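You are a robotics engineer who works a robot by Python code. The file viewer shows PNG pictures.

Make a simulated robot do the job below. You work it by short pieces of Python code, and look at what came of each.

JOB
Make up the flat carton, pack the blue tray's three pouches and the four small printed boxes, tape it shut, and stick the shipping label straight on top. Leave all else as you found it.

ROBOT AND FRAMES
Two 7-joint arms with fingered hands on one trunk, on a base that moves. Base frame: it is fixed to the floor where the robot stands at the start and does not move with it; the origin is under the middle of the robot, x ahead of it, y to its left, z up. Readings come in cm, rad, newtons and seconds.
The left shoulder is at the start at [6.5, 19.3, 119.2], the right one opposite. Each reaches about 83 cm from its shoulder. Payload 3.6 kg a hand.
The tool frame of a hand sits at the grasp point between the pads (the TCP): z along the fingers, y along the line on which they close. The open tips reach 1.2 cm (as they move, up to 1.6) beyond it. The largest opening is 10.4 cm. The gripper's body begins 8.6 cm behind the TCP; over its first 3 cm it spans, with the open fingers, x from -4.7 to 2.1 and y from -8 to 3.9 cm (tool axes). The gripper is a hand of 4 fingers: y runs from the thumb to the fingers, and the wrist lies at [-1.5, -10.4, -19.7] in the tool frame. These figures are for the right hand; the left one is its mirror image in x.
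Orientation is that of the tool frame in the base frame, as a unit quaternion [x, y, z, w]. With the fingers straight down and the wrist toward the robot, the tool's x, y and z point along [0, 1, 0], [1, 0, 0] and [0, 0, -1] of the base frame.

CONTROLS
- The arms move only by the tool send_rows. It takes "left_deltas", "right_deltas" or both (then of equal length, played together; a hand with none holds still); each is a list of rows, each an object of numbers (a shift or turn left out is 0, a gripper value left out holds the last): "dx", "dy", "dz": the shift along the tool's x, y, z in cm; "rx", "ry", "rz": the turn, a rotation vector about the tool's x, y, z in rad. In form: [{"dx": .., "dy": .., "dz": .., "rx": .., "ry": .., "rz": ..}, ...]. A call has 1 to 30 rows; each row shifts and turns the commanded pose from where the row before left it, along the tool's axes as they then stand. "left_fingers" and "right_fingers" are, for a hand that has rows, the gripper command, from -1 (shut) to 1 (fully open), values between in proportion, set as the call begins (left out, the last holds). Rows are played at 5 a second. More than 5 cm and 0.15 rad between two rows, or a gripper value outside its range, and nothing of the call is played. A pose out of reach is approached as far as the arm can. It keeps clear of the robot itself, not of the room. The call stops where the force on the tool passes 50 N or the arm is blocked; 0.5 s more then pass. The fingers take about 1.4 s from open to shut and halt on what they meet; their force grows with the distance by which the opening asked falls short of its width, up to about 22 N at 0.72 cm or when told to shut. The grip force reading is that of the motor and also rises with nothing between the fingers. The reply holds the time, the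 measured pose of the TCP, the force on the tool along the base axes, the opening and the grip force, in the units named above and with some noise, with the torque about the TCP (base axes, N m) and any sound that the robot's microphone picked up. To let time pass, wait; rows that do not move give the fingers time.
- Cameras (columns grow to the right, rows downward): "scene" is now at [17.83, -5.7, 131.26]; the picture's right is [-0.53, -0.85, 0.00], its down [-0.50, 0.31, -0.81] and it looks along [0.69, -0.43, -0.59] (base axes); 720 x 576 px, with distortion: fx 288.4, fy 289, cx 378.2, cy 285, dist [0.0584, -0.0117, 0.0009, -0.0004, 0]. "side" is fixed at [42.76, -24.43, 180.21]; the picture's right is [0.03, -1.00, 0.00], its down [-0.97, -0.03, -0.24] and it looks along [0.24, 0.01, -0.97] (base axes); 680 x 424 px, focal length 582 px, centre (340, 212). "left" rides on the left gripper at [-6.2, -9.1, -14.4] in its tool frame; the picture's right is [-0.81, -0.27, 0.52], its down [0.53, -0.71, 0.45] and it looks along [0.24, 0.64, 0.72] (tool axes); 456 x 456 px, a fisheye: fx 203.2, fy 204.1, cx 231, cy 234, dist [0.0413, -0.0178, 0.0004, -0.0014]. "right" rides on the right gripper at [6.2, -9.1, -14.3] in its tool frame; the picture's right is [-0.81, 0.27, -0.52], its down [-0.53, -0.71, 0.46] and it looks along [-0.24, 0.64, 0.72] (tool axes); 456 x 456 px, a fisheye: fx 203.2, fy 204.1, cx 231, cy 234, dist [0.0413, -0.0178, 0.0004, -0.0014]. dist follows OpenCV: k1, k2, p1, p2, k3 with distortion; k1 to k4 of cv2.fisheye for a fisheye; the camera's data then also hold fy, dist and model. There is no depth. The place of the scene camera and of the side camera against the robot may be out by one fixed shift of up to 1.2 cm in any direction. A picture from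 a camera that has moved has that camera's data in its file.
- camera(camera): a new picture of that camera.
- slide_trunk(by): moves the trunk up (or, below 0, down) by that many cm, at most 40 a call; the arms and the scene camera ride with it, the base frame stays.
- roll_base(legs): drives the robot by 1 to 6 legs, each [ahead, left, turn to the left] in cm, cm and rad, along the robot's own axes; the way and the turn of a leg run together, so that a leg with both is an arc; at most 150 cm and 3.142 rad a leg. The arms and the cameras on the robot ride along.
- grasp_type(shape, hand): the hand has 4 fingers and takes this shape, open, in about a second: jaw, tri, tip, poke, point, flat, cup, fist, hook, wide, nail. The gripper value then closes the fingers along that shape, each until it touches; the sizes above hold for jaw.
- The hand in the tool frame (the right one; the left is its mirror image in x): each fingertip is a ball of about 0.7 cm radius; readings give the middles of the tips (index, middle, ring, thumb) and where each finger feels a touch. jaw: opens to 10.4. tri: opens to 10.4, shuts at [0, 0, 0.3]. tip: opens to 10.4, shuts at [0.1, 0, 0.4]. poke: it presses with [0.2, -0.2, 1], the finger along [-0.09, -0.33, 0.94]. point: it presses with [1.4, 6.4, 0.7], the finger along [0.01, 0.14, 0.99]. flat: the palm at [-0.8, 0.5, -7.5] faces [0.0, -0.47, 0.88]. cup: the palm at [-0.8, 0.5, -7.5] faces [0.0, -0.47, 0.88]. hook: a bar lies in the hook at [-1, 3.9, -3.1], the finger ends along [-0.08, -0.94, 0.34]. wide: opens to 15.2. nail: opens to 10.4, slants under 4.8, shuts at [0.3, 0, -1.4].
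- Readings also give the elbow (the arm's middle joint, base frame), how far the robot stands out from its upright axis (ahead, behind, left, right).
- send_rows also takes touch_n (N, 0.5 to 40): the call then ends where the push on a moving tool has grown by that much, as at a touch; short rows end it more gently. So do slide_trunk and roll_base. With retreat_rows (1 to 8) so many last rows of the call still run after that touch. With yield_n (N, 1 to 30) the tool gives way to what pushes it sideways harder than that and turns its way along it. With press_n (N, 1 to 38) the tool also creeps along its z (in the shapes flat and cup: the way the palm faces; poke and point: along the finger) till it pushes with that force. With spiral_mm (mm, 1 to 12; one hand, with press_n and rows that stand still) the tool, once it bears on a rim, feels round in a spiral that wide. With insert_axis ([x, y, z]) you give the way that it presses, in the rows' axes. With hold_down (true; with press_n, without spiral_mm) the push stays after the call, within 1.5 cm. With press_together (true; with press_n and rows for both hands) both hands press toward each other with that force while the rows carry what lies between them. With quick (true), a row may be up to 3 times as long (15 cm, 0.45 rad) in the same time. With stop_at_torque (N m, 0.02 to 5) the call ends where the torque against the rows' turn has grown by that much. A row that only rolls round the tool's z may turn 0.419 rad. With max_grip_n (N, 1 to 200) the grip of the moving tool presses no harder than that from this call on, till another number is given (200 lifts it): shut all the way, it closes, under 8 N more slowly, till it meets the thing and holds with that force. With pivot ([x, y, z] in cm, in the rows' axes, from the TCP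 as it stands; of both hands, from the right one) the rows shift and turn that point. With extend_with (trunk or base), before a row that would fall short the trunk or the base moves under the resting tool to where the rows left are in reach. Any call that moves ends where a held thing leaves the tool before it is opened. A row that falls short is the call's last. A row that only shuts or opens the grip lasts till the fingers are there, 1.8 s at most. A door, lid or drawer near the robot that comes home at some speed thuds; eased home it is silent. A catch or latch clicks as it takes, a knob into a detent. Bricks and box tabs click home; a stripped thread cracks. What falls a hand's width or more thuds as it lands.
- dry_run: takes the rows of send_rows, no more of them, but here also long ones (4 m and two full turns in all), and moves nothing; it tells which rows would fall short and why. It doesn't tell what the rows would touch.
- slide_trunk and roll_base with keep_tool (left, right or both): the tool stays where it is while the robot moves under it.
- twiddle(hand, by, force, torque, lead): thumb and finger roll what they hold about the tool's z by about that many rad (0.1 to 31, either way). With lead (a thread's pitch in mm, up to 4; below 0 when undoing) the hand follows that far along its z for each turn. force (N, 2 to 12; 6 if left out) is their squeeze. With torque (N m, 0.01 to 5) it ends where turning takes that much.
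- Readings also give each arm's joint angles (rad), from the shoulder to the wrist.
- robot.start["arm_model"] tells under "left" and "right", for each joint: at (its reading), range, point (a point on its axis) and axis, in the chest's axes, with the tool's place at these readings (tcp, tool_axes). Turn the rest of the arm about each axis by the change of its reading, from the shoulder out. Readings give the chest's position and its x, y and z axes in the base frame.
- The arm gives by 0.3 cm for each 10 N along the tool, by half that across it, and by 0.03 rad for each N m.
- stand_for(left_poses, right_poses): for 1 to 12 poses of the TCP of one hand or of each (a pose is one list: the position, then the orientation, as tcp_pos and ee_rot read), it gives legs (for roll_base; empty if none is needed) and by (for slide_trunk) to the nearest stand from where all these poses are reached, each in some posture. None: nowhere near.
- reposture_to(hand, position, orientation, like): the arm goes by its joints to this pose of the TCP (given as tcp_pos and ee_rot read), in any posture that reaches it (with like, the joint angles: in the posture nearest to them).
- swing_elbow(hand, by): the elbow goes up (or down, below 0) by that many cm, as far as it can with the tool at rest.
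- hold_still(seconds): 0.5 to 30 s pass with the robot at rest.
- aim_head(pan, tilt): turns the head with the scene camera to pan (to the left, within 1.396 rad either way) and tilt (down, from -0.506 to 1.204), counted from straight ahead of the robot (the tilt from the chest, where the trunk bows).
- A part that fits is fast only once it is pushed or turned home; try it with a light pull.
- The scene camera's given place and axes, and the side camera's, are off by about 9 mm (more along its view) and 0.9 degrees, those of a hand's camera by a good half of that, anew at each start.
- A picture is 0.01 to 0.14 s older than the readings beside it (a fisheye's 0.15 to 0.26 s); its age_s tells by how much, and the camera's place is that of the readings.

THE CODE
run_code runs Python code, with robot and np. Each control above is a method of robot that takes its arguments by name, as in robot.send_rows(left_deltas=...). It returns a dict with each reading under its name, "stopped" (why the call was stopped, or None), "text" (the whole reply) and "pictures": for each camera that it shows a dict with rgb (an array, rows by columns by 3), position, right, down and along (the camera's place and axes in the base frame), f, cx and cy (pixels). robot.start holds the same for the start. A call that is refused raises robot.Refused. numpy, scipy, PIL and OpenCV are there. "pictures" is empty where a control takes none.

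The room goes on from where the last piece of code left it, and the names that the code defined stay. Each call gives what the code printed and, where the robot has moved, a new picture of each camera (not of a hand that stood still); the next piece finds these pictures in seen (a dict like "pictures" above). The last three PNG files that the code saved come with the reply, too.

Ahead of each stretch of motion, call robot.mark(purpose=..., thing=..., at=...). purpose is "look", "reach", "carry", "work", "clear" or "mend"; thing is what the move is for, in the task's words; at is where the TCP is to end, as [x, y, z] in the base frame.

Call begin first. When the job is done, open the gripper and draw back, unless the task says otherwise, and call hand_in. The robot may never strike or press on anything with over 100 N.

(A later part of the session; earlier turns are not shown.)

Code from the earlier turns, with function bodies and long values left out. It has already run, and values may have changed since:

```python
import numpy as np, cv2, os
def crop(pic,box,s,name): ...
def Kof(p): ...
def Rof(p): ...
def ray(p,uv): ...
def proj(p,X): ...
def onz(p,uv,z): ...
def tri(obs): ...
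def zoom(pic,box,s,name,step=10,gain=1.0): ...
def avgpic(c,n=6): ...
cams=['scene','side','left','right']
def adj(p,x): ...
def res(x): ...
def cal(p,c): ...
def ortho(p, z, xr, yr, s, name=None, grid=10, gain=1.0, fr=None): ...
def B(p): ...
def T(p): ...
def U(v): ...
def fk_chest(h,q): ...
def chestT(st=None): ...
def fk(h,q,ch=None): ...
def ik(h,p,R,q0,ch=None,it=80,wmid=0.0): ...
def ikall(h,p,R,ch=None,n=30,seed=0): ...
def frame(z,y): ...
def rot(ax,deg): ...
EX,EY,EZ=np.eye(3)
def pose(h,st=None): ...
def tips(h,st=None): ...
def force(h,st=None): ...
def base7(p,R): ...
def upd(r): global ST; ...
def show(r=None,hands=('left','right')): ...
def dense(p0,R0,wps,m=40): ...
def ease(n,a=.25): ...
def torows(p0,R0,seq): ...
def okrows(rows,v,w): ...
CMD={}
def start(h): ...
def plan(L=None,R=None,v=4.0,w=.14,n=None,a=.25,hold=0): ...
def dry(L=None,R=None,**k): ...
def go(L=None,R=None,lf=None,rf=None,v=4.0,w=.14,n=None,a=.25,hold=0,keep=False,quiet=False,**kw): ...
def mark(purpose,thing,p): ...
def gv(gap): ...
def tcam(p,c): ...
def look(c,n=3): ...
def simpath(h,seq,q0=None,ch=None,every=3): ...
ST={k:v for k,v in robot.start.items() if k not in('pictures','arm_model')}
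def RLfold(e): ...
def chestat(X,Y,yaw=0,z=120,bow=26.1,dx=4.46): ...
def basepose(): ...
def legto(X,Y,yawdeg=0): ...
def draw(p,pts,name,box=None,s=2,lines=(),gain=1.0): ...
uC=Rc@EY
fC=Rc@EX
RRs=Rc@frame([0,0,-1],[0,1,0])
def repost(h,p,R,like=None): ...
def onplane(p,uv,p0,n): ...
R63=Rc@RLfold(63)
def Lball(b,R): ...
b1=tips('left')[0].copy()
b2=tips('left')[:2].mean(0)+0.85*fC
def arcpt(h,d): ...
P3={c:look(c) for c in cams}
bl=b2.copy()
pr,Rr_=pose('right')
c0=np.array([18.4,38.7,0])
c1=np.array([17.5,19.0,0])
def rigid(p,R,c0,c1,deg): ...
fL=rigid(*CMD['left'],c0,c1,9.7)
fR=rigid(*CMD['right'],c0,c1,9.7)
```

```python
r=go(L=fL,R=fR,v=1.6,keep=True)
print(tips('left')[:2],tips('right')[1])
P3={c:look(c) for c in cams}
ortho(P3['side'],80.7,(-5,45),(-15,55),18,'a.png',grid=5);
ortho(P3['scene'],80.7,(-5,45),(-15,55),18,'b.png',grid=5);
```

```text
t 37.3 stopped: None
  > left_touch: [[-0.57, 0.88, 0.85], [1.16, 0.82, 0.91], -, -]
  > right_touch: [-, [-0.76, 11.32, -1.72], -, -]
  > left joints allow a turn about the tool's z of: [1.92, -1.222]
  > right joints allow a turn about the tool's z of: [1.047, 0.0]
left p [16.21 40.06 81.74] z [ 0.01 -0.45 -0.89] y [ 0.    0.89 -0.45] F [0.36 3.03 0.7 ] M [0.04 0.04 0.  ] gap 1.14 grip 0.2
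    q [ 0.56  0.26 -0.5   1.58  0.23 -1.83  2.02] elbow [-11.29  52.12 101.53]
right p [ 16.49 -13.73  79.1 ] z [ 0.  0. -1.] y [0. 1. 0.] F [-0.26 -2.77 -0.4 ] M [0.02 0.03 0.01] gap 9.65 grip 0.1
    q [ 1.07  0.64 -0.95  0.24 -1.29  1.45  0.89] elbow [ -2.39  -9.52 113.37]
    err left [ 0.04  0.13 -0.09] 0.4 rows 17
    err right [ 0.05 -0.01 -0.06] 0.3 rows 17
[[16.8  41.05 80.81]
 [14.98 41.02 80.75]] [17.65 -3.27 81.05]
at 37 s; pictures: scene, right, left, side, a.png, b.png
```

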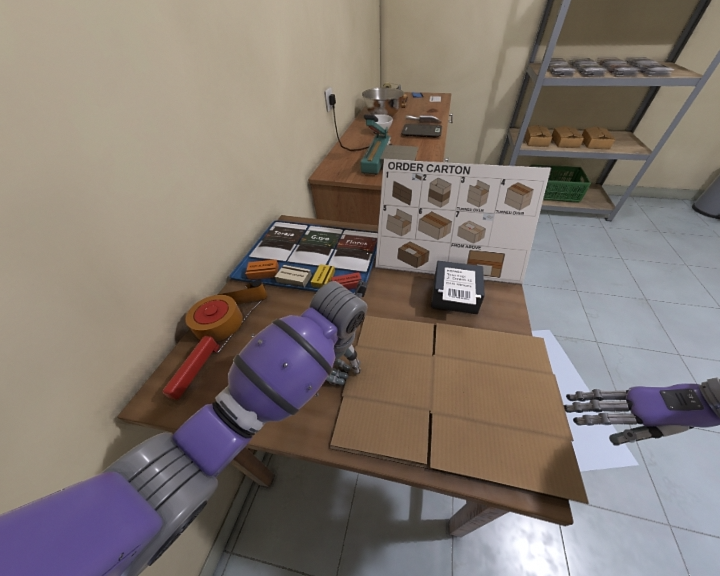

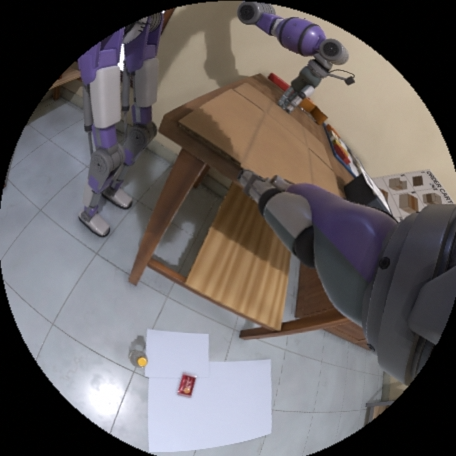

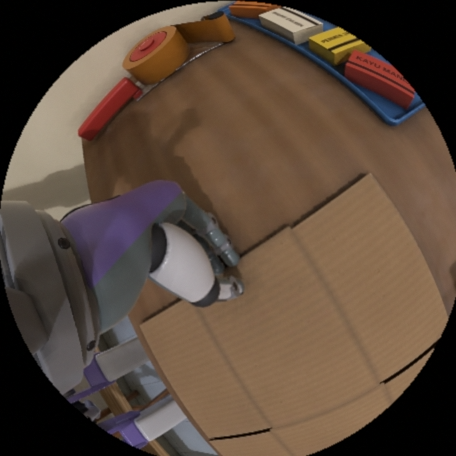

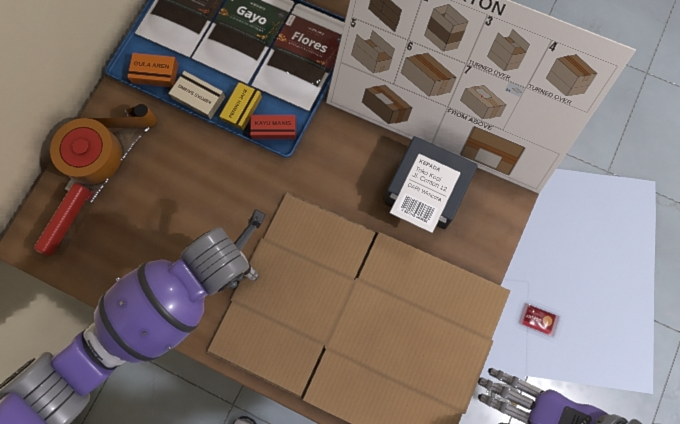

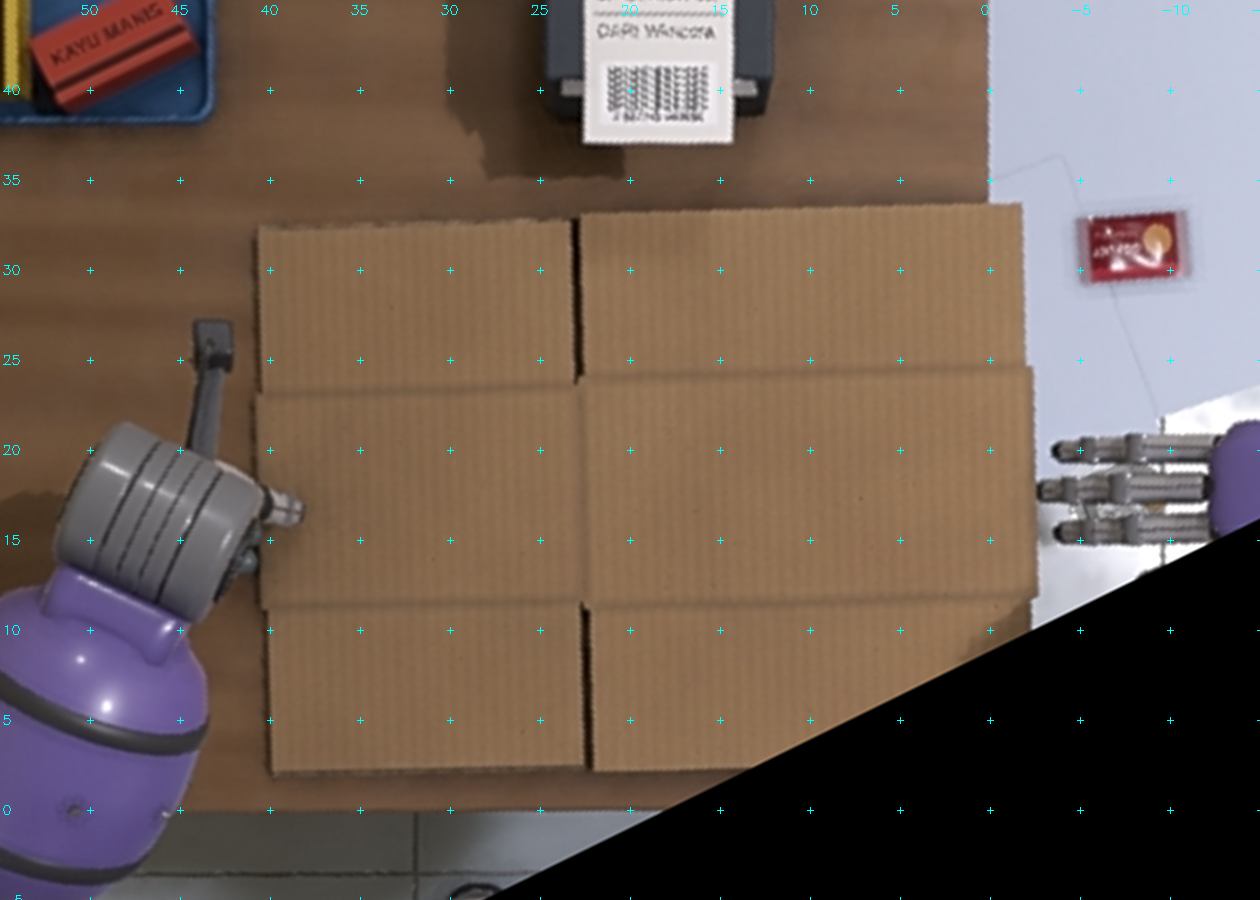

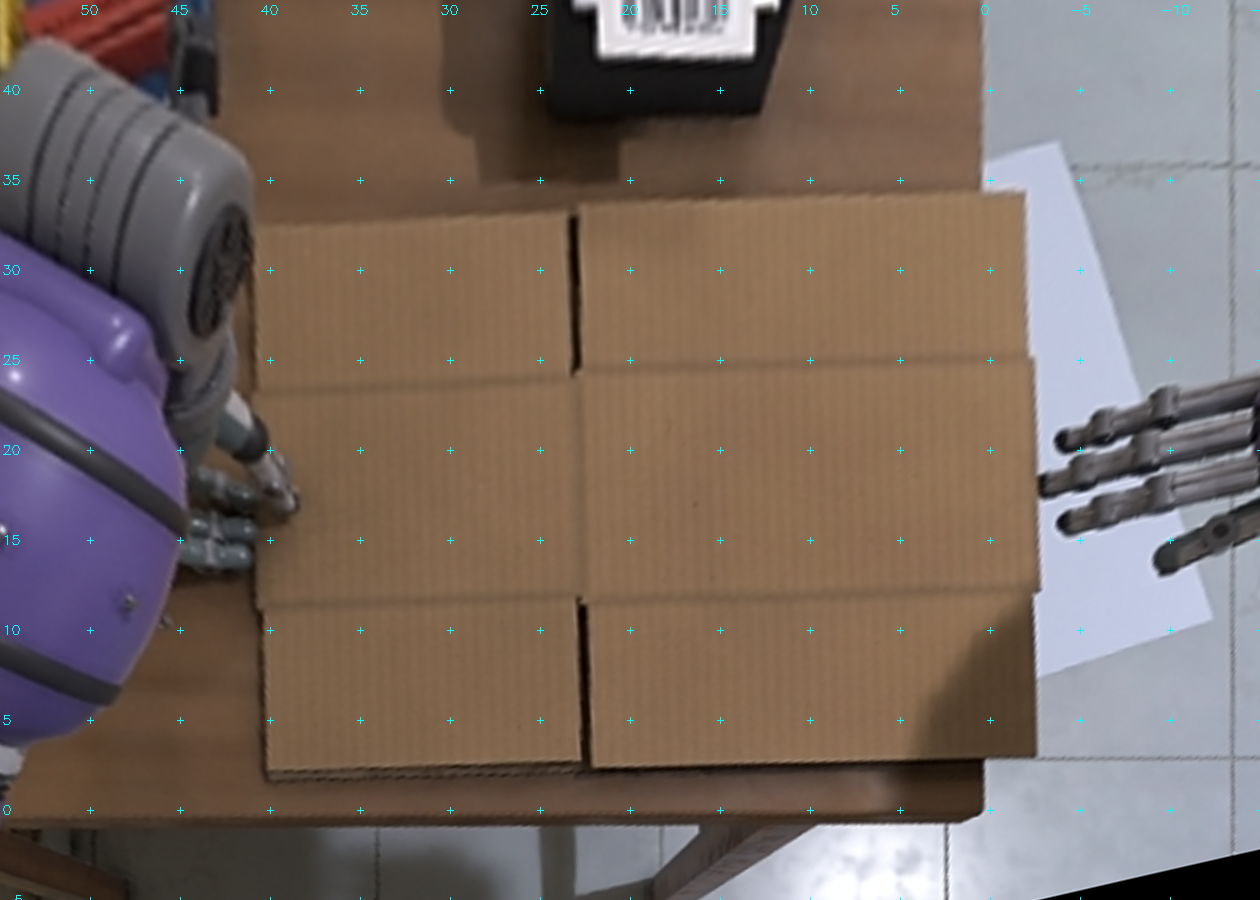

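```python
def RRfold(e):
    e=np.radians(e); return frame([0,np.cos(e),-np.sin(e)],[0,-np.sin(e),-np.cos(e)])
mark('reach','flat carton (folds)',[18.3,42,92])
RLs=RLfold(-5); ftl=np.array([1.02,10.46,-1.7])
pLs=np.array([17.3,41.5,80.75])-RLs@ftl; print(pLs)
pl,Rl=start('left'); pr,Rr_=start('right')
wl=[(pl+[0,1.2,2],Rl),(pLs+[0,1.5,2.5],RLs)]
wr=[(pr+[0,-1,0.5],Rr_),(pr+[-5,-1,10],Rr_)]
rows,seq=plan(L=wl,R=wr); simpath('left',seq['left']); dry(L=wl,R=wr)
RRv=RRfold(52)
for p in ([18,-7,88],[18,-3,81],[18,14,99],[18,21,97]):
    print(p)
    for o in ikall('right',p,RRv,n=14): print('   m %.2f'%o[0],o[1],o[2].round(),o[3].round())
```

```text
[18.32 40.72 91.32]
0 err 0.0 0.00 q [ 0.57  0.28 -0.48  1.61  0.25 -1.87  2.01] elb [-11.  53. 102.] wr [ 15.  40. 105.]
3 err 0.0 0.00 q [ 0.56  0.44 -0.34  1.71  0.71 -1.81  1.99] elb [-12.  58. 103.] wr [ 15.  49. 110.]
6 err 0.0 0.00 q [ 0.57  0.64 -0.33  1.59  1.27 -1.56  1.88] elb [-13.  63. 106.] wr [ 16.  57. 109.]
9 err 0.0 0.00 q [ 0.6   0.65 -0.36  1.31  1.69 -1.46  1.6 ] elb [-12.  63. 107.] wr [ 17.  62. 103.]
10 err 0.0 0.00 q [ 0.61  0.65 -0.38  1.26  1.74 -1.46  1.55] elb [-12.  63. 107.] wr [ 17.  63. 103.]
11 rows: every row is in reach
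left fingertips at the last pose, as now bent (base frame): [[60.4, -7.0, 92.5], [58.7, -6.2, 92.5], [57.5, -5.2, 92.4], [60.0, -6.4, 95.2]]
right fingertips at the last pose, as now bent (base frame): [[32.8, -45.8, 91.6], [35.3, -46.0, 91.0], [36.9, -47.6, 91.5], [28.6, -48.2, 93.8]]
[18, -7, 88]
   m 0.79 [ 1.2   1.09 -1.38  1.49 -1.8   1.22 -1.15] [ -9. -20. 120.] [ 17. -11. 110.]
   m 0.52 [ 0.76  0.95 -0.69  1.49  1.07 -1.49  1.89] [-11. -18. 114.] [ 16. -11. 110.]
   m 0.09 [ 1.17 -0.31  1.33  1.49 -0.98 -1.56  0.46] [  2.  14. 112.] [ 17. -11. 110.]
   m 0.07 [ 1.27 -0.33  1.47  1.49  2.06  1.48 -2.73] [  3.  14. 114.] [ 16. -11. 110.]
   m 0.03 [-1.12  2.29  0.47  1.49  1.94 -0.68  1.95] [ -2. -16. 132.] [ 17. -11. 110.]
[18, -3, 81]
   m 0.91 [ 1.12  0.94 -1.43  1.38 -1.88  1.1  -1.08] [ -7. -17. 117.] [ 17.  -7. 103.]
   m 0.65 [ 0.74  0.82 -0.79  1.38  0.97 -1.36  1.93] [-10. -15. 110.] [ 16.  -7. 103.]
   m 0.27 [ 0.53  0.21  0.19  1.38  0.16 -1.73  1.36] [-12.  -0. 101.] [ 16.  -7. 103.]
   m 0.26 [ 0.7  -0.14  0.7   1.38 -0.4  -1.68  0.93] [ -7.   9. 103.] [ 16.  -7. 103.]
   m 0.05 [ 1.01 -0.35  1.26  1.38  2.29  1.45 -2.53] [ -2.  15. 109.] [ 16.  -7. 103.]
[18, 14, 99]
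   m 0.59 [ 1.62  0.79 -1.63  1.83 -1.72  1.42 -0.51] [  0. -13. 125.] [ 17.  10. 121.]
   m 0.40 [ 1.37  0.77 -1.3   1.83  1.29 -1.61  2.59] [ -1. -13. 120.] [ 16.  10. 121.]
   m 0.03 [-0.99  2.54  0.78  1.83  1.78 -0.94  2.61] [  2.  -9. 137.] [ 16.  10. 121.]
[18, 21, 97]
   m 0.64 [ 1.63  0.59 -1.7   1.75 -1.73  1.37 -0.38] [  3.  -8. 125.] [ 17.  17. 119.]
   m 0.32 [ 1.3   0.56 -1.26  1.75  1.18 -1.66  2.68] [  1.  -8. 117.] [ 16.  17. 119.]
at 37 s; pictures: scene, side
```

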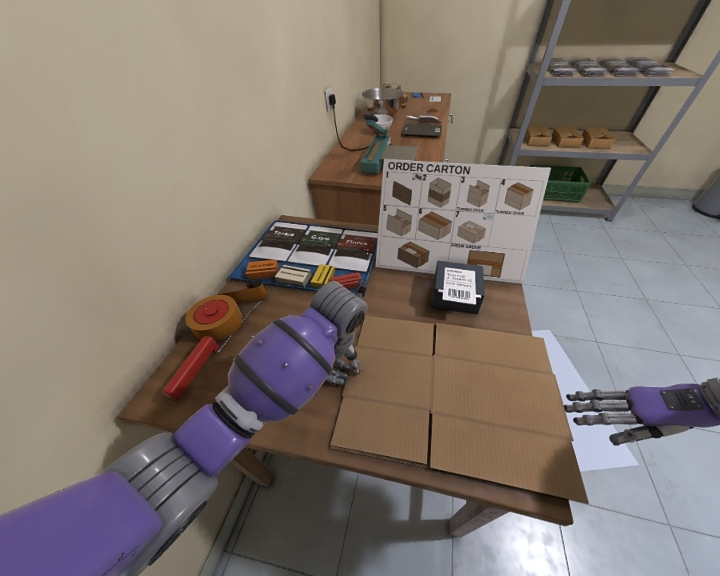

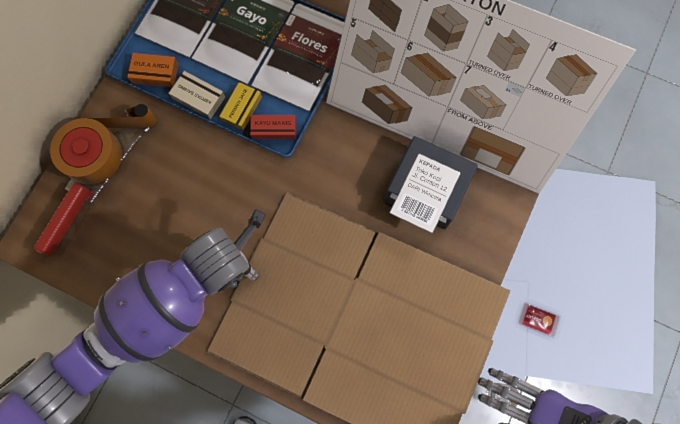

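```python
r=go(L=wl,R=wr)
r=upd(robot.grasp_type(shape='flat',hand='left')); print(np.array(ST['left_fingertips'])); print(tips('left'))
r=upd(robot.grasp_type(shape='jaw',hand='right'))
repost('right',np.array([18.3,-10,90]),RRv,like=[0.76,0.95,-0.69,1.49,1.07,-1.49,1.89])
P3={c:look(c) for c in cams}
ortho(P3['side'],80.7,(-5,45),(-15,55),18,'a.png',grid=5);
```

```text
t 41.7 stopped: None
  > left joints allow a turn about the tool's z of: [2.269, -0.698]
  > right joints allow a turn about the tool's z of: [0.873, -4.712]
left p [18.5  42.24 93.84] z [-0.   -1.    0.09] y [ 0.   -0.09 -1.  ] F [-0.25  0.54 -0.9 ] M [0.02 0.02 0.  ] gap 1.2 grip 0.0
    q [ 0.57  0.35  0.09  1.25  1.31 -1.78  1.53] elbow [-11.55  56.04 102.71]
right p [ 11.51 -14.62  88.98] z [ 0. -0. -1.] y [ 0.  1. -0.] F [-0.17  0.36 -0.7 ] M [-0.01 -0.   -0.03] gap 9.65 grip 0.1
    q [ 1.66  1.19 -2.15  1.2  -0.59  1.08  1.1 ] elbow [ -9.96 -21.25 125.92]
    err left [0.18 0.03 0.02] 0.3 rows 11
    err right [ 0.07  0.1  -0.18] 0.3 rows 11
[[-1.09  9.21 -2.05]
 [ 1.11 10.05 -1.27]
 [ 3.32  9.47 -2.2 ]
 [-4.63  5.28 -4.57]]
[[19.58 43.47 84.45]
 [17.38 42.62 83.68]
 [15.17 43.6  84.17]
 [23.12 46.32 88.15]]
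t 47.1 stopped: None
right p [18.35 -9.94 89.88] z [ 0.    0.61 -0.79] y [-0.   -0.79 -0.61] F [-0.12 -0.94 -0.4 ] M [0.04 0.03 0.02] gap 10.4 grip 0.0
    q [ 0.78  1.   -0.65  1.46  1.11 -1.51  1.82] elbow [-11.81 -18.36 115.15]
at 47 s; pictures: scene, right, left, side, a.png
```

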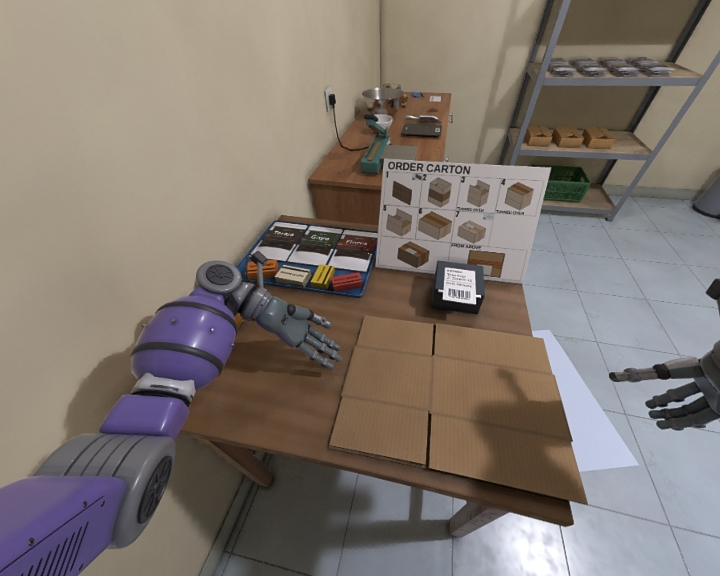

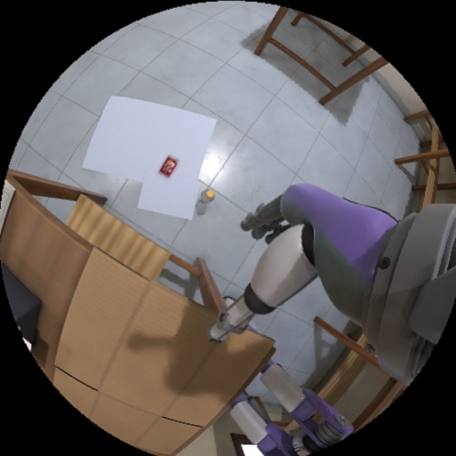

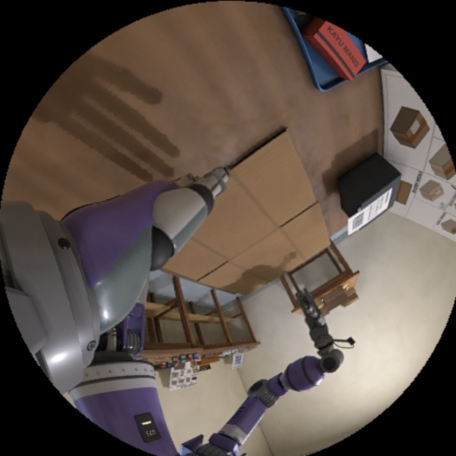

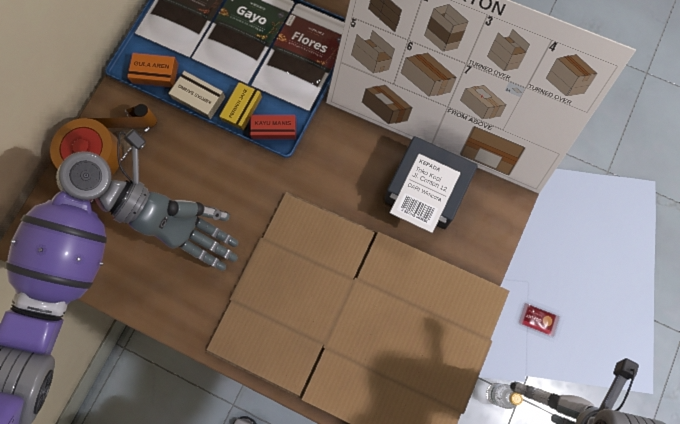

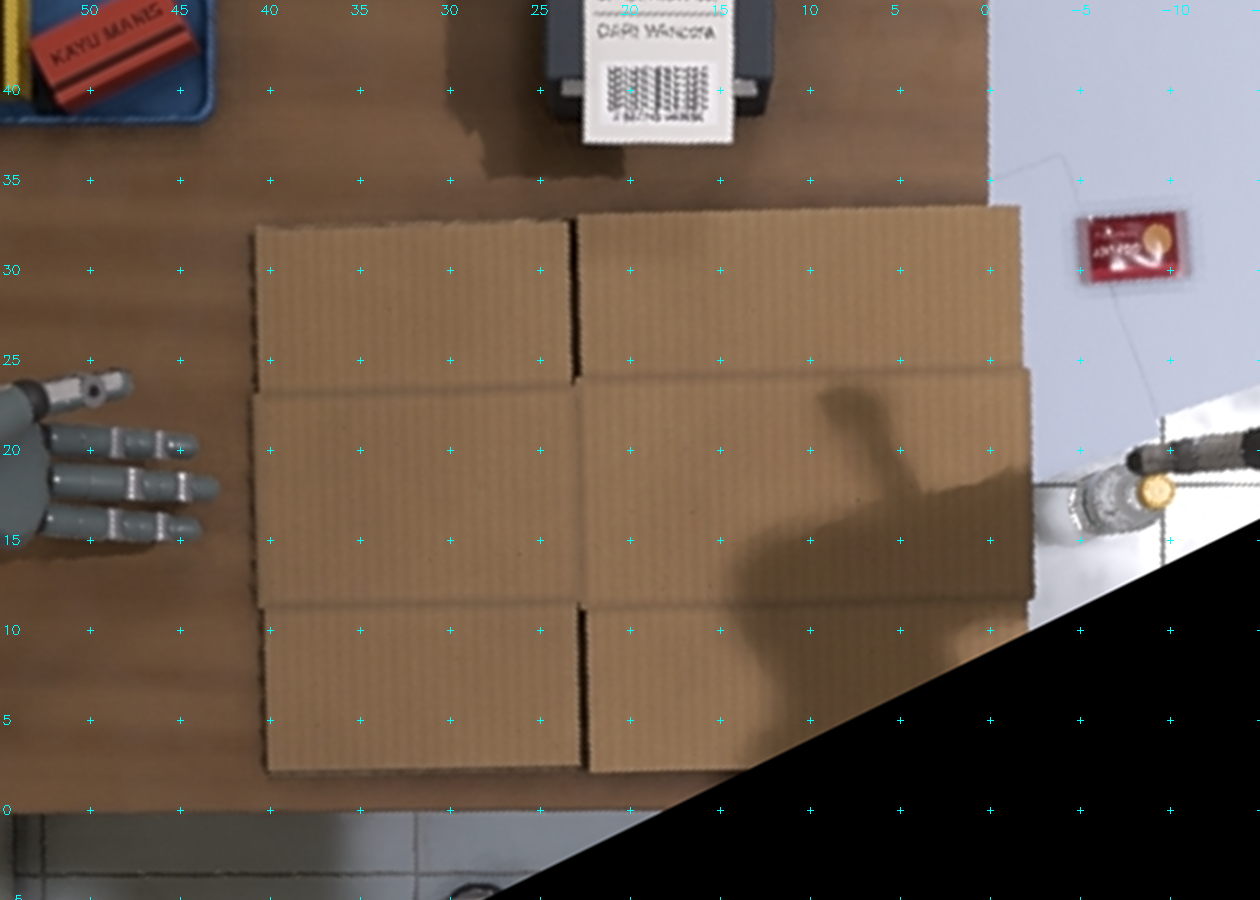

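```python
ftl=np.array(ST['left_fingertips'][1]); print(ftl)
fr0=np.array([0,1.15,.37])
def Rball(b,R): return (np.array(b,float)-R@fr0,R)
pl1=np.array([17.3,41.65,81.4])-RLs@ftl
r=go(L=[(pl1,RLs)],R=[Rball([18.2,-6.5,82.5],RRv),Rball([18.2,-4.0,80.5],RRv)],rf=gv(.85),v=2,keep=True,n=8)
print(tips('left'),tips('right'))
r=go(L=[(pl1+[0,0,-1.6],RLs)],v=.2,a=0,touch_n=4); print(tips('left'),ST['left_fingertips'])
P3={c:look(c) for c in cams}
draw(P3['right'],tips('right'),'a.png',(120,180,340,380),5,gain=1.4)
draw(P3['left'],tips('left'),'b.png',(130,100,330,260),5,gain=1.4)
```

```text
[ 1.12 10.26 -1.59]
t 49.2 stopped: None
  > left joints allow a turn about the tool's z of: [2.094, -0.698]
  > right joints allow a turn about the tool's z of: [1.047, -1.222]
left p [18.43 40.94 91.73] z [-0.   -1.    0.09] y [ 0.   -0.09 -1.  ] F [-0.85  0.16  0.6 ] M [ 0.03  0.   -0.01] gap 9.58 grip 0.1
    q [ 0.56  0.33  0.07  1.22  1.29 -1.74  1.49] elbow [-11.41  55.62 102.3 ]
right p [18.18 -3.44 81.62] z [ 0.    0.62 -0.79] y [-0.   -0.79 -0.62] F [ 0.13 -0.27 -0.2 ] M [-0.03  0.01  0.  ] gap 0.9 grip 0.1
    q [ 0.72  0.81 -0.73  1.39  0.96 -1.4   1.91] elbow [-10.65 -14.5  110.34]
    err left [ 0.01 -0.02 -0.03] 0.2 rows 8
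    err right [-0.02 -0.12  0.12] 0.1 rows 8
[[19.73 42.55 81.96]
 [17.34 41.64 81.37]
 [15.18 42.45 81.82]
 [22.59 45.15 85.74]] [[18.77 -3.72 81.03]
 [17.07 -3.89 80.9 ]
 [15.45 -4.39 80.85]
 [18.32 -3.16 81.79]]
t 50.7 stopped: stopped in row 5 (left hand): the force on the tool changed by as much as was asked; the commanded pose now lies on the row's line, as far along as the tool got
  > left_touch: [-, [1.0, 11.06, -1.49], -, -]
  > left joints allow a turn about the tool's z of: [2.094, -0.698]
  > stopped in row 5 (left hand): the force on the tool changed by as much as was asked; the commanded pose now lies on the row's line, as far along as the tool got
left p [18.53 41.07 91.15] z [-0.   -1.    0.09] y [ 0.   -0.09 -1.  ] F [-0.36  0.06  2.  ] M [-0.03  0.03  0.01] gap 9.58 grip 0.1
    q [ 0.56  0.33  0.07  1.19  1.29 -1.73  1.48] elbow [-11.58  55.43 102.47]
    err left [0.11 0.11 0.99] 0.2 rows 8
[[19.84 42.68 81.38]
 [17.43 41.8  80.77]
 [15.29 42.58 81.24]
 [22.69 45.28 85.16]] [[-1.27, 9.6, -2.45], [1.14, 10.28, -1.62], [3.28, 9.73, -2.35], [-4.13, 5.62, -4.72]]
at 51 s; pictures: scene, right, left, side, a.png, b.png
```

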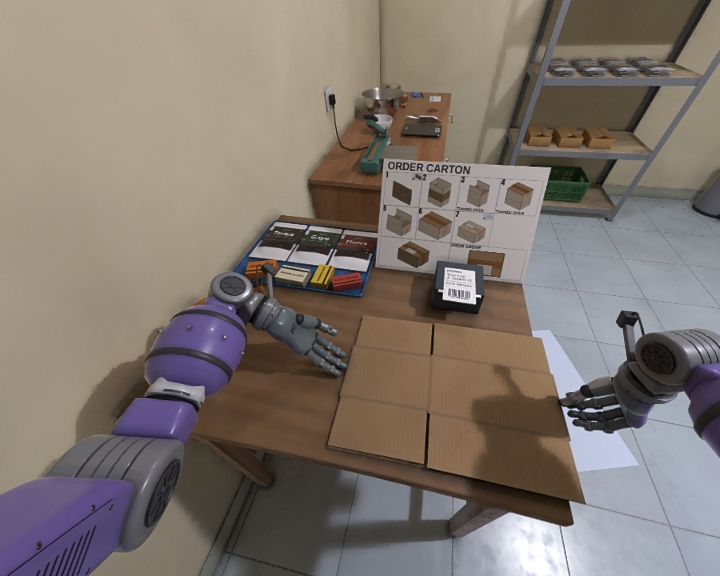

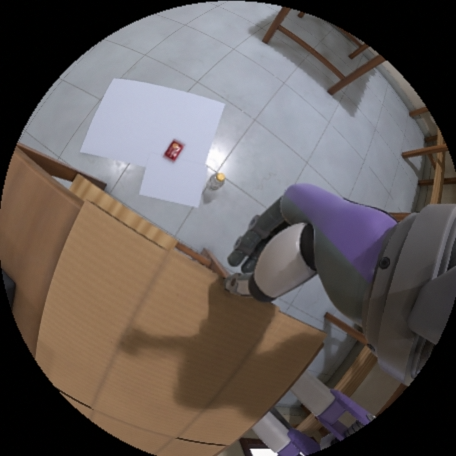

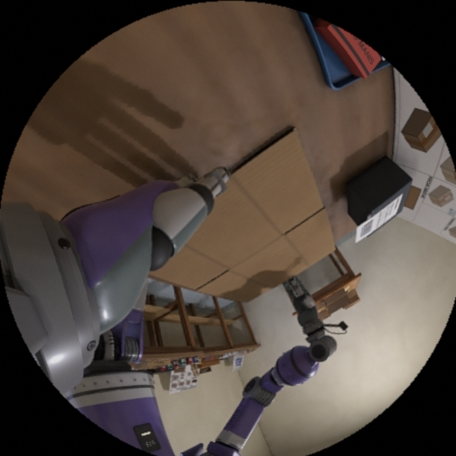

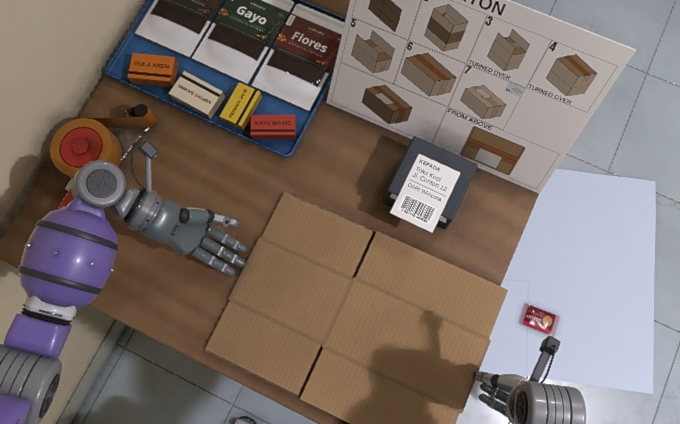

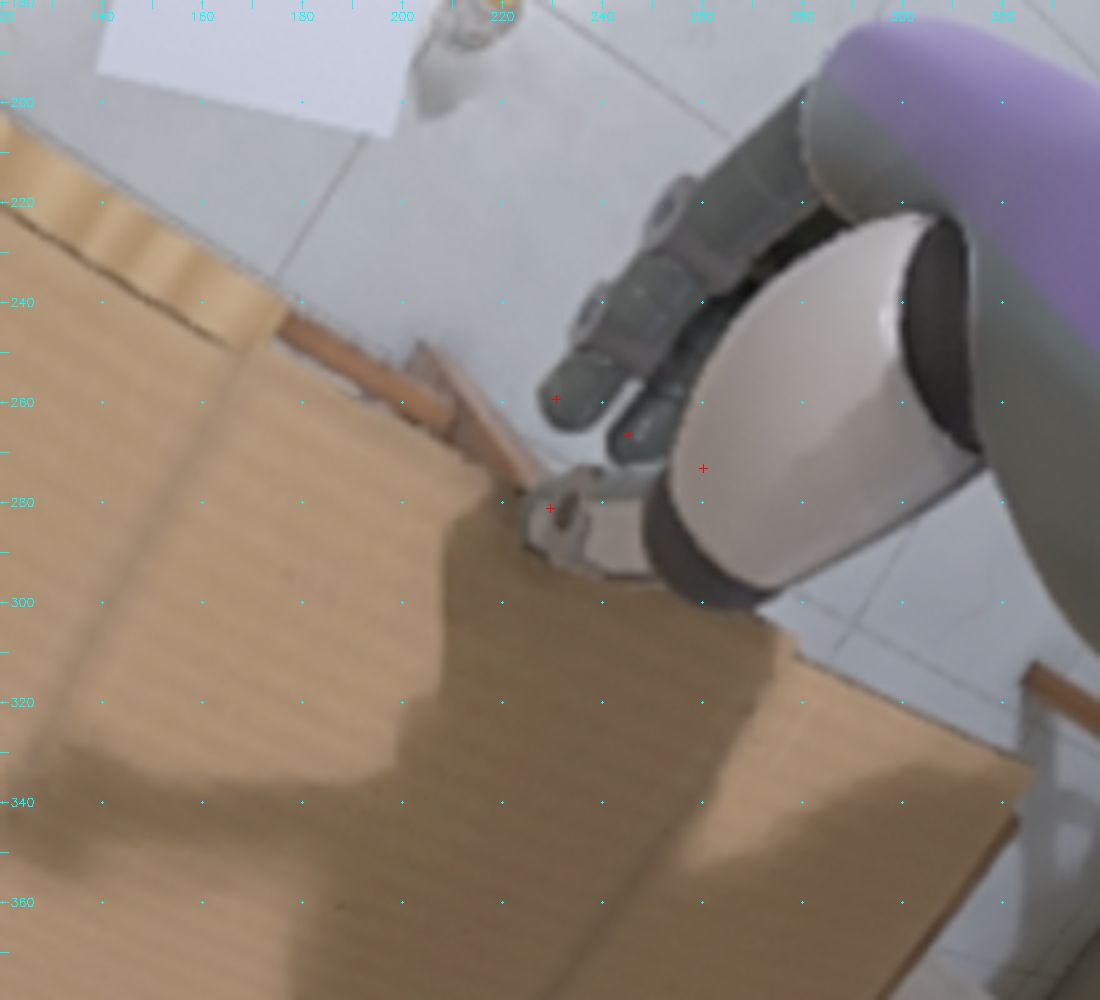

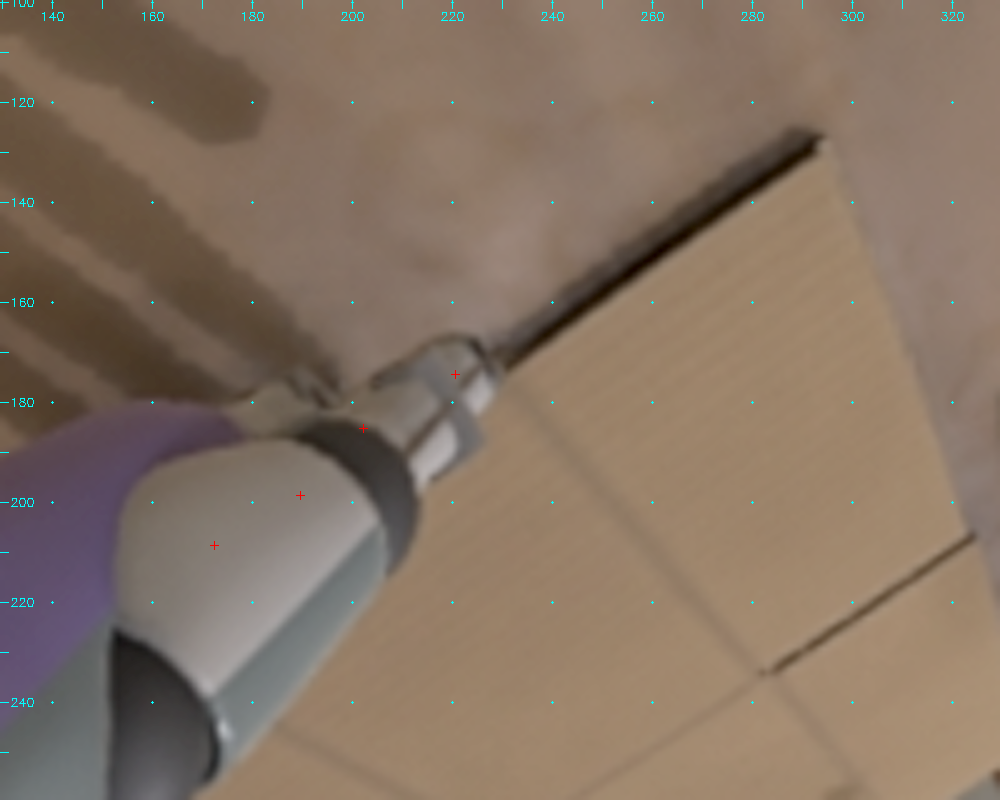

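```python
print(ST['right_fingertips'],ST['right_finger_gap'],tips('right'),pose('right')[0])
for uv in [(166,250),(172,246),(278,307),(210,272)]:
    print([onz(P3['right'],uv,z) for z in (81.0,)])
ortho(P3['side'],80.9,(-5,45),(-15,55),18,'a.png',grid=5);
```

```text
[[0.59, 1.02, 0.39], [-1.05, 1.14, 0.32], [-2.73, 1.22, 0.02], [0.04, -1.16, 0.28]] 0.81 [[18.75 -4.01 80.66]
 [17.11 -4.14 80.65]
 [15.43 -4.38 80.83]
 [18.2  -2.35 82.09]] [18.16 -3.44 81.6 ]
[array([24.35, -1.64, 81.  ])]
[array([24.08, -2.23, 81.  ])]
[array([11.46, -2.29, 81.  ])]
[array([19.88, -2.01, 81.  ])]
at 51 s; pictures: a.png
```

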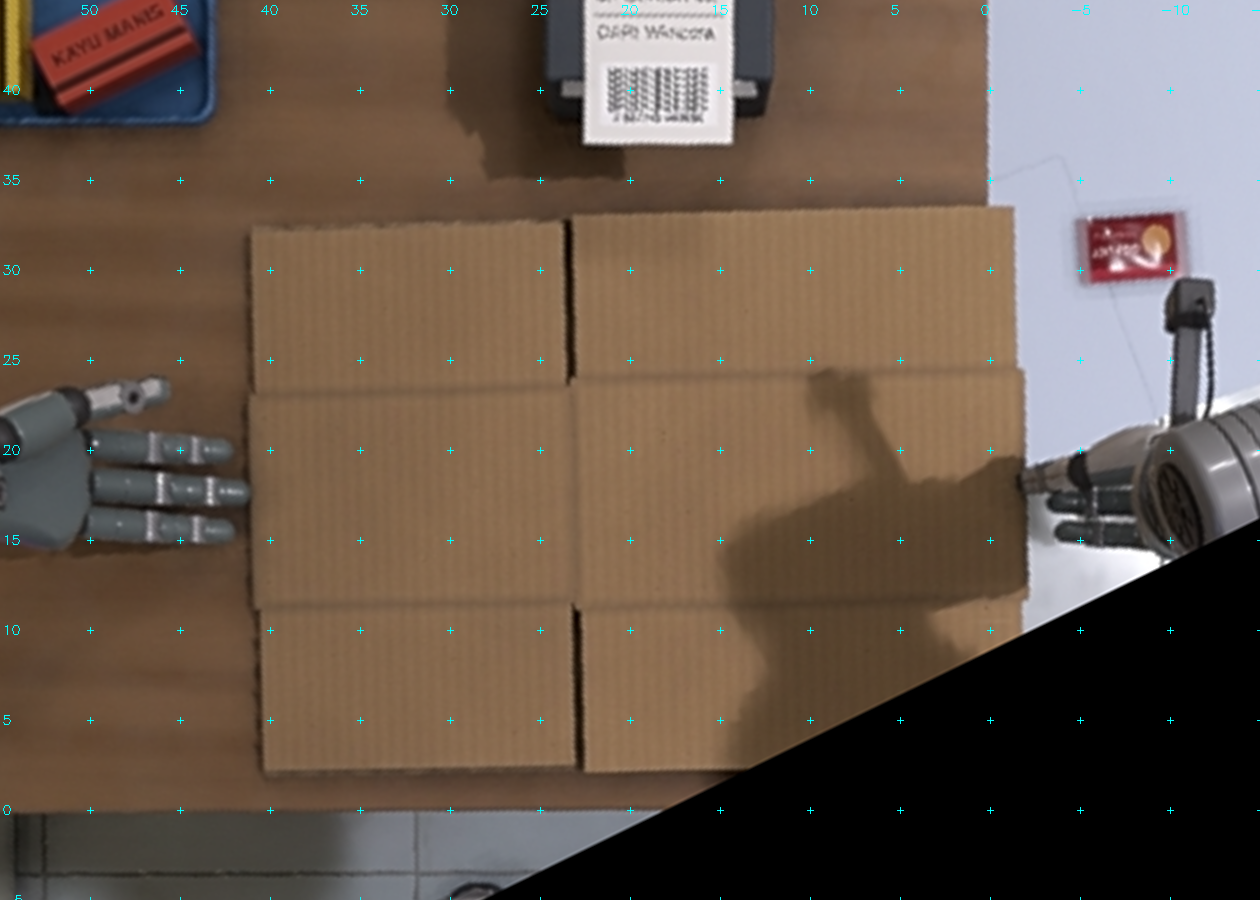

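```python
mark('work','flat carton (open it)',[18.2,0,88])
CMD.clear()
r=go(R=[Rball([18.2,-3.6,80.33],RRv),Rball([18.2,-1.6,80.33],RRv)],v=.2,a=0,touch_n=4); print(tips('right')); show(None,['left'])
bR=tips('right')[:2].mean(0); bR[0]=18.2; print(bR)
```

```text
t 54.0 stopped: None
  > left_touch: [-, [1.02, 11.15, -1.87], -, -]
  > right_touch: [[0.59, 0.68, 0.6], [-1.14, 0.8, 0.69], -, -]
  > right joints allow a turn about the tool's z of: [1.047, -1.222]
right p [18.18 -1.11 81.44] z [-0.    0.61 -0.79] y [-0.   -0.79 -0.61] F [ 0.78 -3.6   0.1 ] M [-0.04  0.01  0.03] gap 0.89 grip 0.0
    q [ 0.72  0.78 -0.74  1.42  0.92 -1.41  1.96] elbow [-10.21 -13.5  109.55]
    err right [-0.02 -0.18  0.11] 0.2 rows 14
[[18.84 -1.76 80.39]
 [17.1  -1.84 80.39]
 [15.45 -2.05 80.68]
 [18.22 -0.02 81.93]]
left p [18.42 40.98 91.5 ] z [-0.   -1.    0.09] y [ 0.   -0.09 -1.  ] F [0.68 0.2  9.6 ] M [ 0.21  0.1  -0.05] gap 9.58 grip 0.1
    q [ 0.56  0.33  0.07  1.2   1.29 -1.73  1.48] elbow [-11.37  55.53 102.62]
[18.2  -1.8  80.39]
at 54 s; pictures: scene, right, side
```

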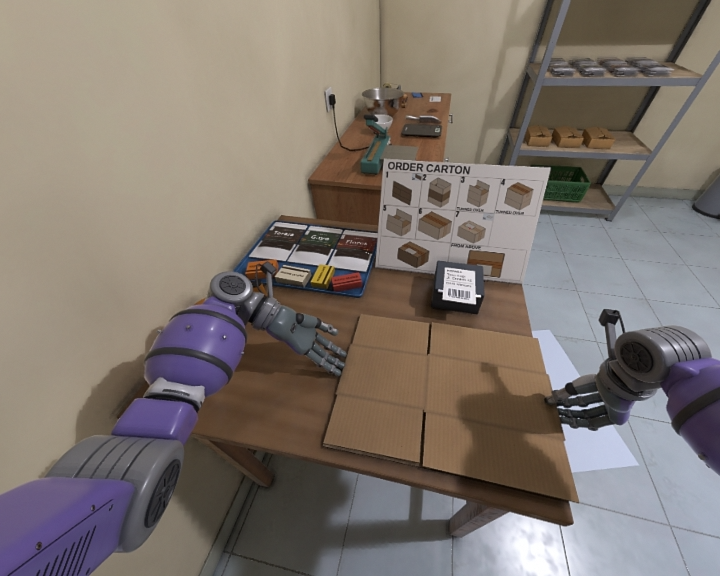

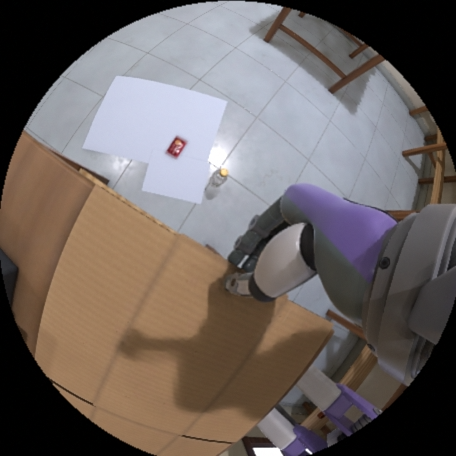

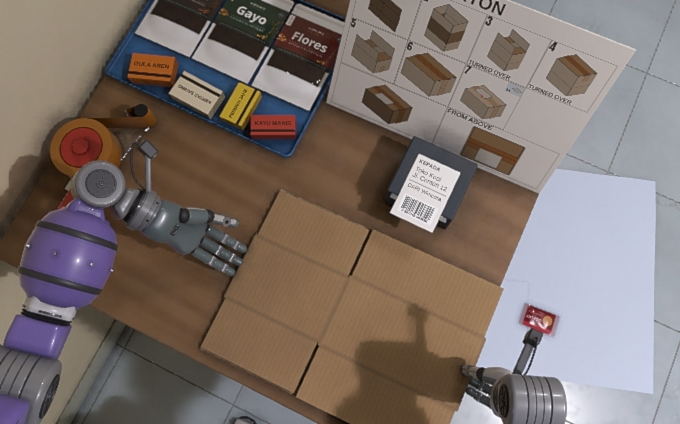

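```python
def arcR(th,d=0,up=0):
    t=np.radians(th); v=np.array([25+18*np.cos(t),18*np.sin(t)]); L=np.linalg.norm(v)-d; a=np.arctan2(v[1],v[0])+np.radians(up)
    return bR+np.array([0,43-L*np.cos(a),L*np.sin(a)])
r=go(R=[Rball(arcR(t,.15),RRv) for t in (3,8,14,20,26)],v=.9,a=.3,keep=True,touch_n=14,hold=2); print(tips('right')); show(None,['left'])
P3={c:look(c) for c in cams}
zoom(P3['scene'],(280,270,640,530),3.6,'a.png',gain=1.3)
```

```text
t 58.4 stopped: None
  > left_mean force: [1.93, 5.52, 14.6]
  > left_touch: [-, [0.99, 11.23, -1.74], -, -]
  > right_mean force: [-4.27, -8.6, 1.58]
  > right_touch: [[0.63, 0.69, 0.11], [-1.06, 0.74, 0.17], [-2.77, 0.79, 0.08], [0.0, -0.88, 0.66]]
  > right joints allow a turn about the tool's z of: [1.571, -1.396]
right p [18.02  0.56 89.33] z [-0.    0.61 -0.79] y [-0.   -0.79 -0.61] F [ 0.16 -9.18  1.  ] M [ 0.05 -0.04  0.1 ] gap 0.64 grip 0.1
    q [ 0.78  0.84 -0.69  1.64  0.98 -1.61  2.08] elbow [ -9.99 -15.11 111.52]
    err right [-0.18 -0.29  0.08] 0.3 rows 14
[[18.68 -0.09 88.28]
 [16.94 -0.17 88.28]
 [15.23 -0.46 88.47]
 [18.06  1.65 89.82]]
left p [18.31 41.26 91.59] z [ 0.   -1.    0.07] y [ 0.   -0.07 -1.  ] F [-0.58  6.01 15.1 ] M [ 0.85  0.24 -0.06] gap 9.58 grip 0.0
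    q [ 0.56  0.33  0.06  1.22  1.28 -1.74  1.5 ] elbow [-11.27  56.34 102.42]
at 58 s; pictures: scene, right, side, a.png
```

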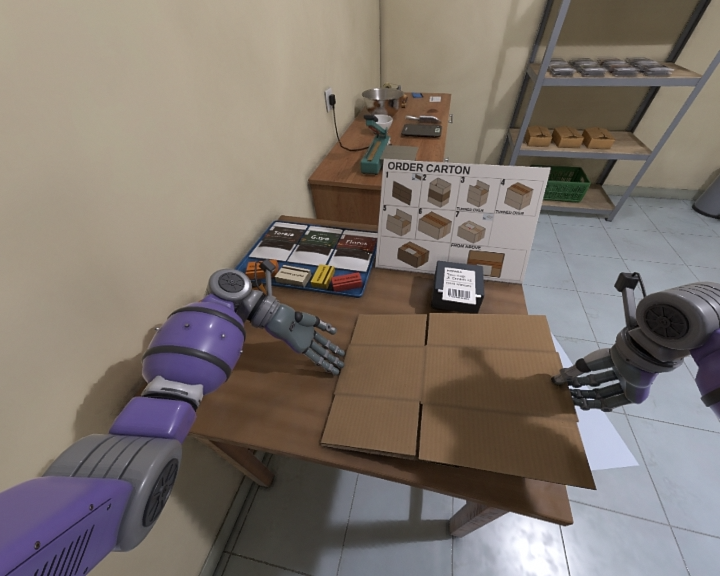

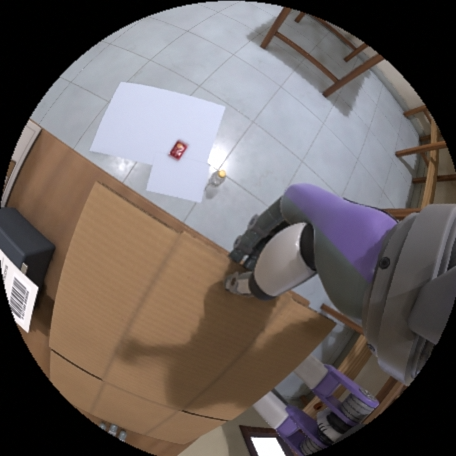

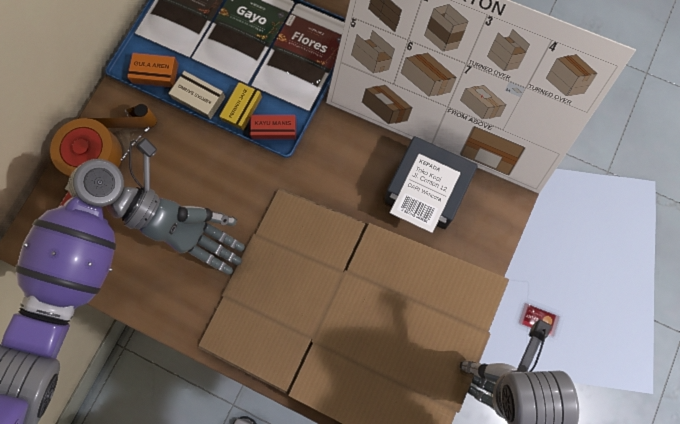

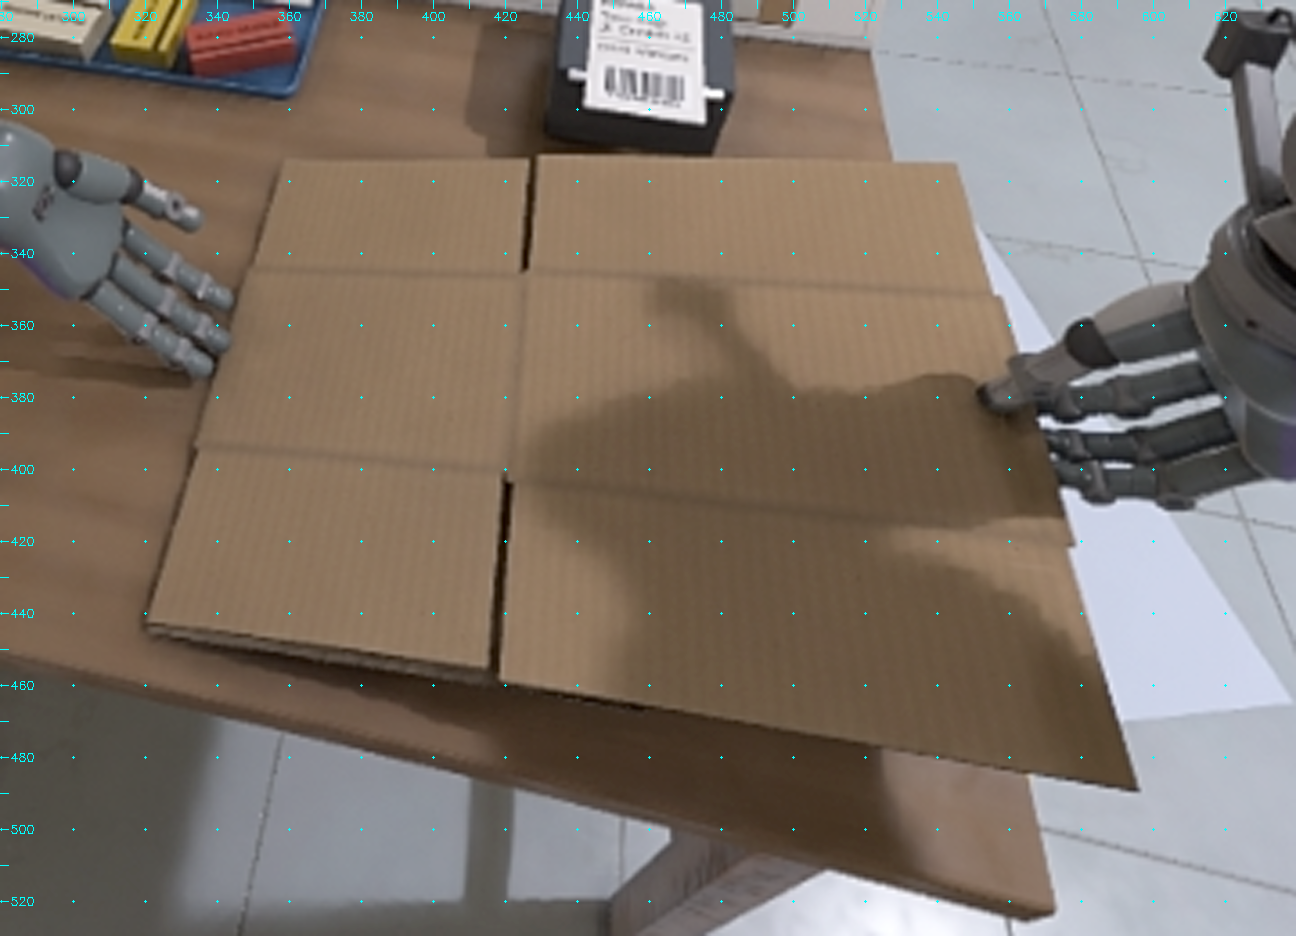

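```python
S=look('scene',10); Lf=look('left',8); Sd=look('side',6); Rr=look('right',6)
zoom(S,(310,430,470,480),9,'a.png',gain=1.7)
zoom(Lf,(210,100,370,300),6,'b.png',gain=1.6)
O={'nearL':[(S,(320.8,442.8)),(Sd,(198.5,346))],'slotNear':[(S,(418.5,458.3)),(Sd,(291,390))],'slotNcr':[(S,(420.5,402)),(Sd,(313,344.5))],'slotFcr':[(S,(425.7,344.5)),(Sd,(345.5,271.5))],'farR':[(S,(545.3,315.3)),(Sd,(507,279))]}
for k,v in O.items(): print(k,*tri(v))
zoom(Sd,(180,170,540,424),3.6,'c.png')
```

```text
nearL [ 2.13 41.66 80.79] [0.15, 0.15]
slotNear [ 2.82 24.27 82.43] [0.02, 0.02]
slotNcr [10.89 24.57 85.49] [0.42, 0.42]
slotFcr [23.67 24.86 85.17] [0.22, 0.22]
farR [33.01  1.24 89.92] [0.01, 0.01]
at 58 s; pictures: a.png, b.png, c.png
```

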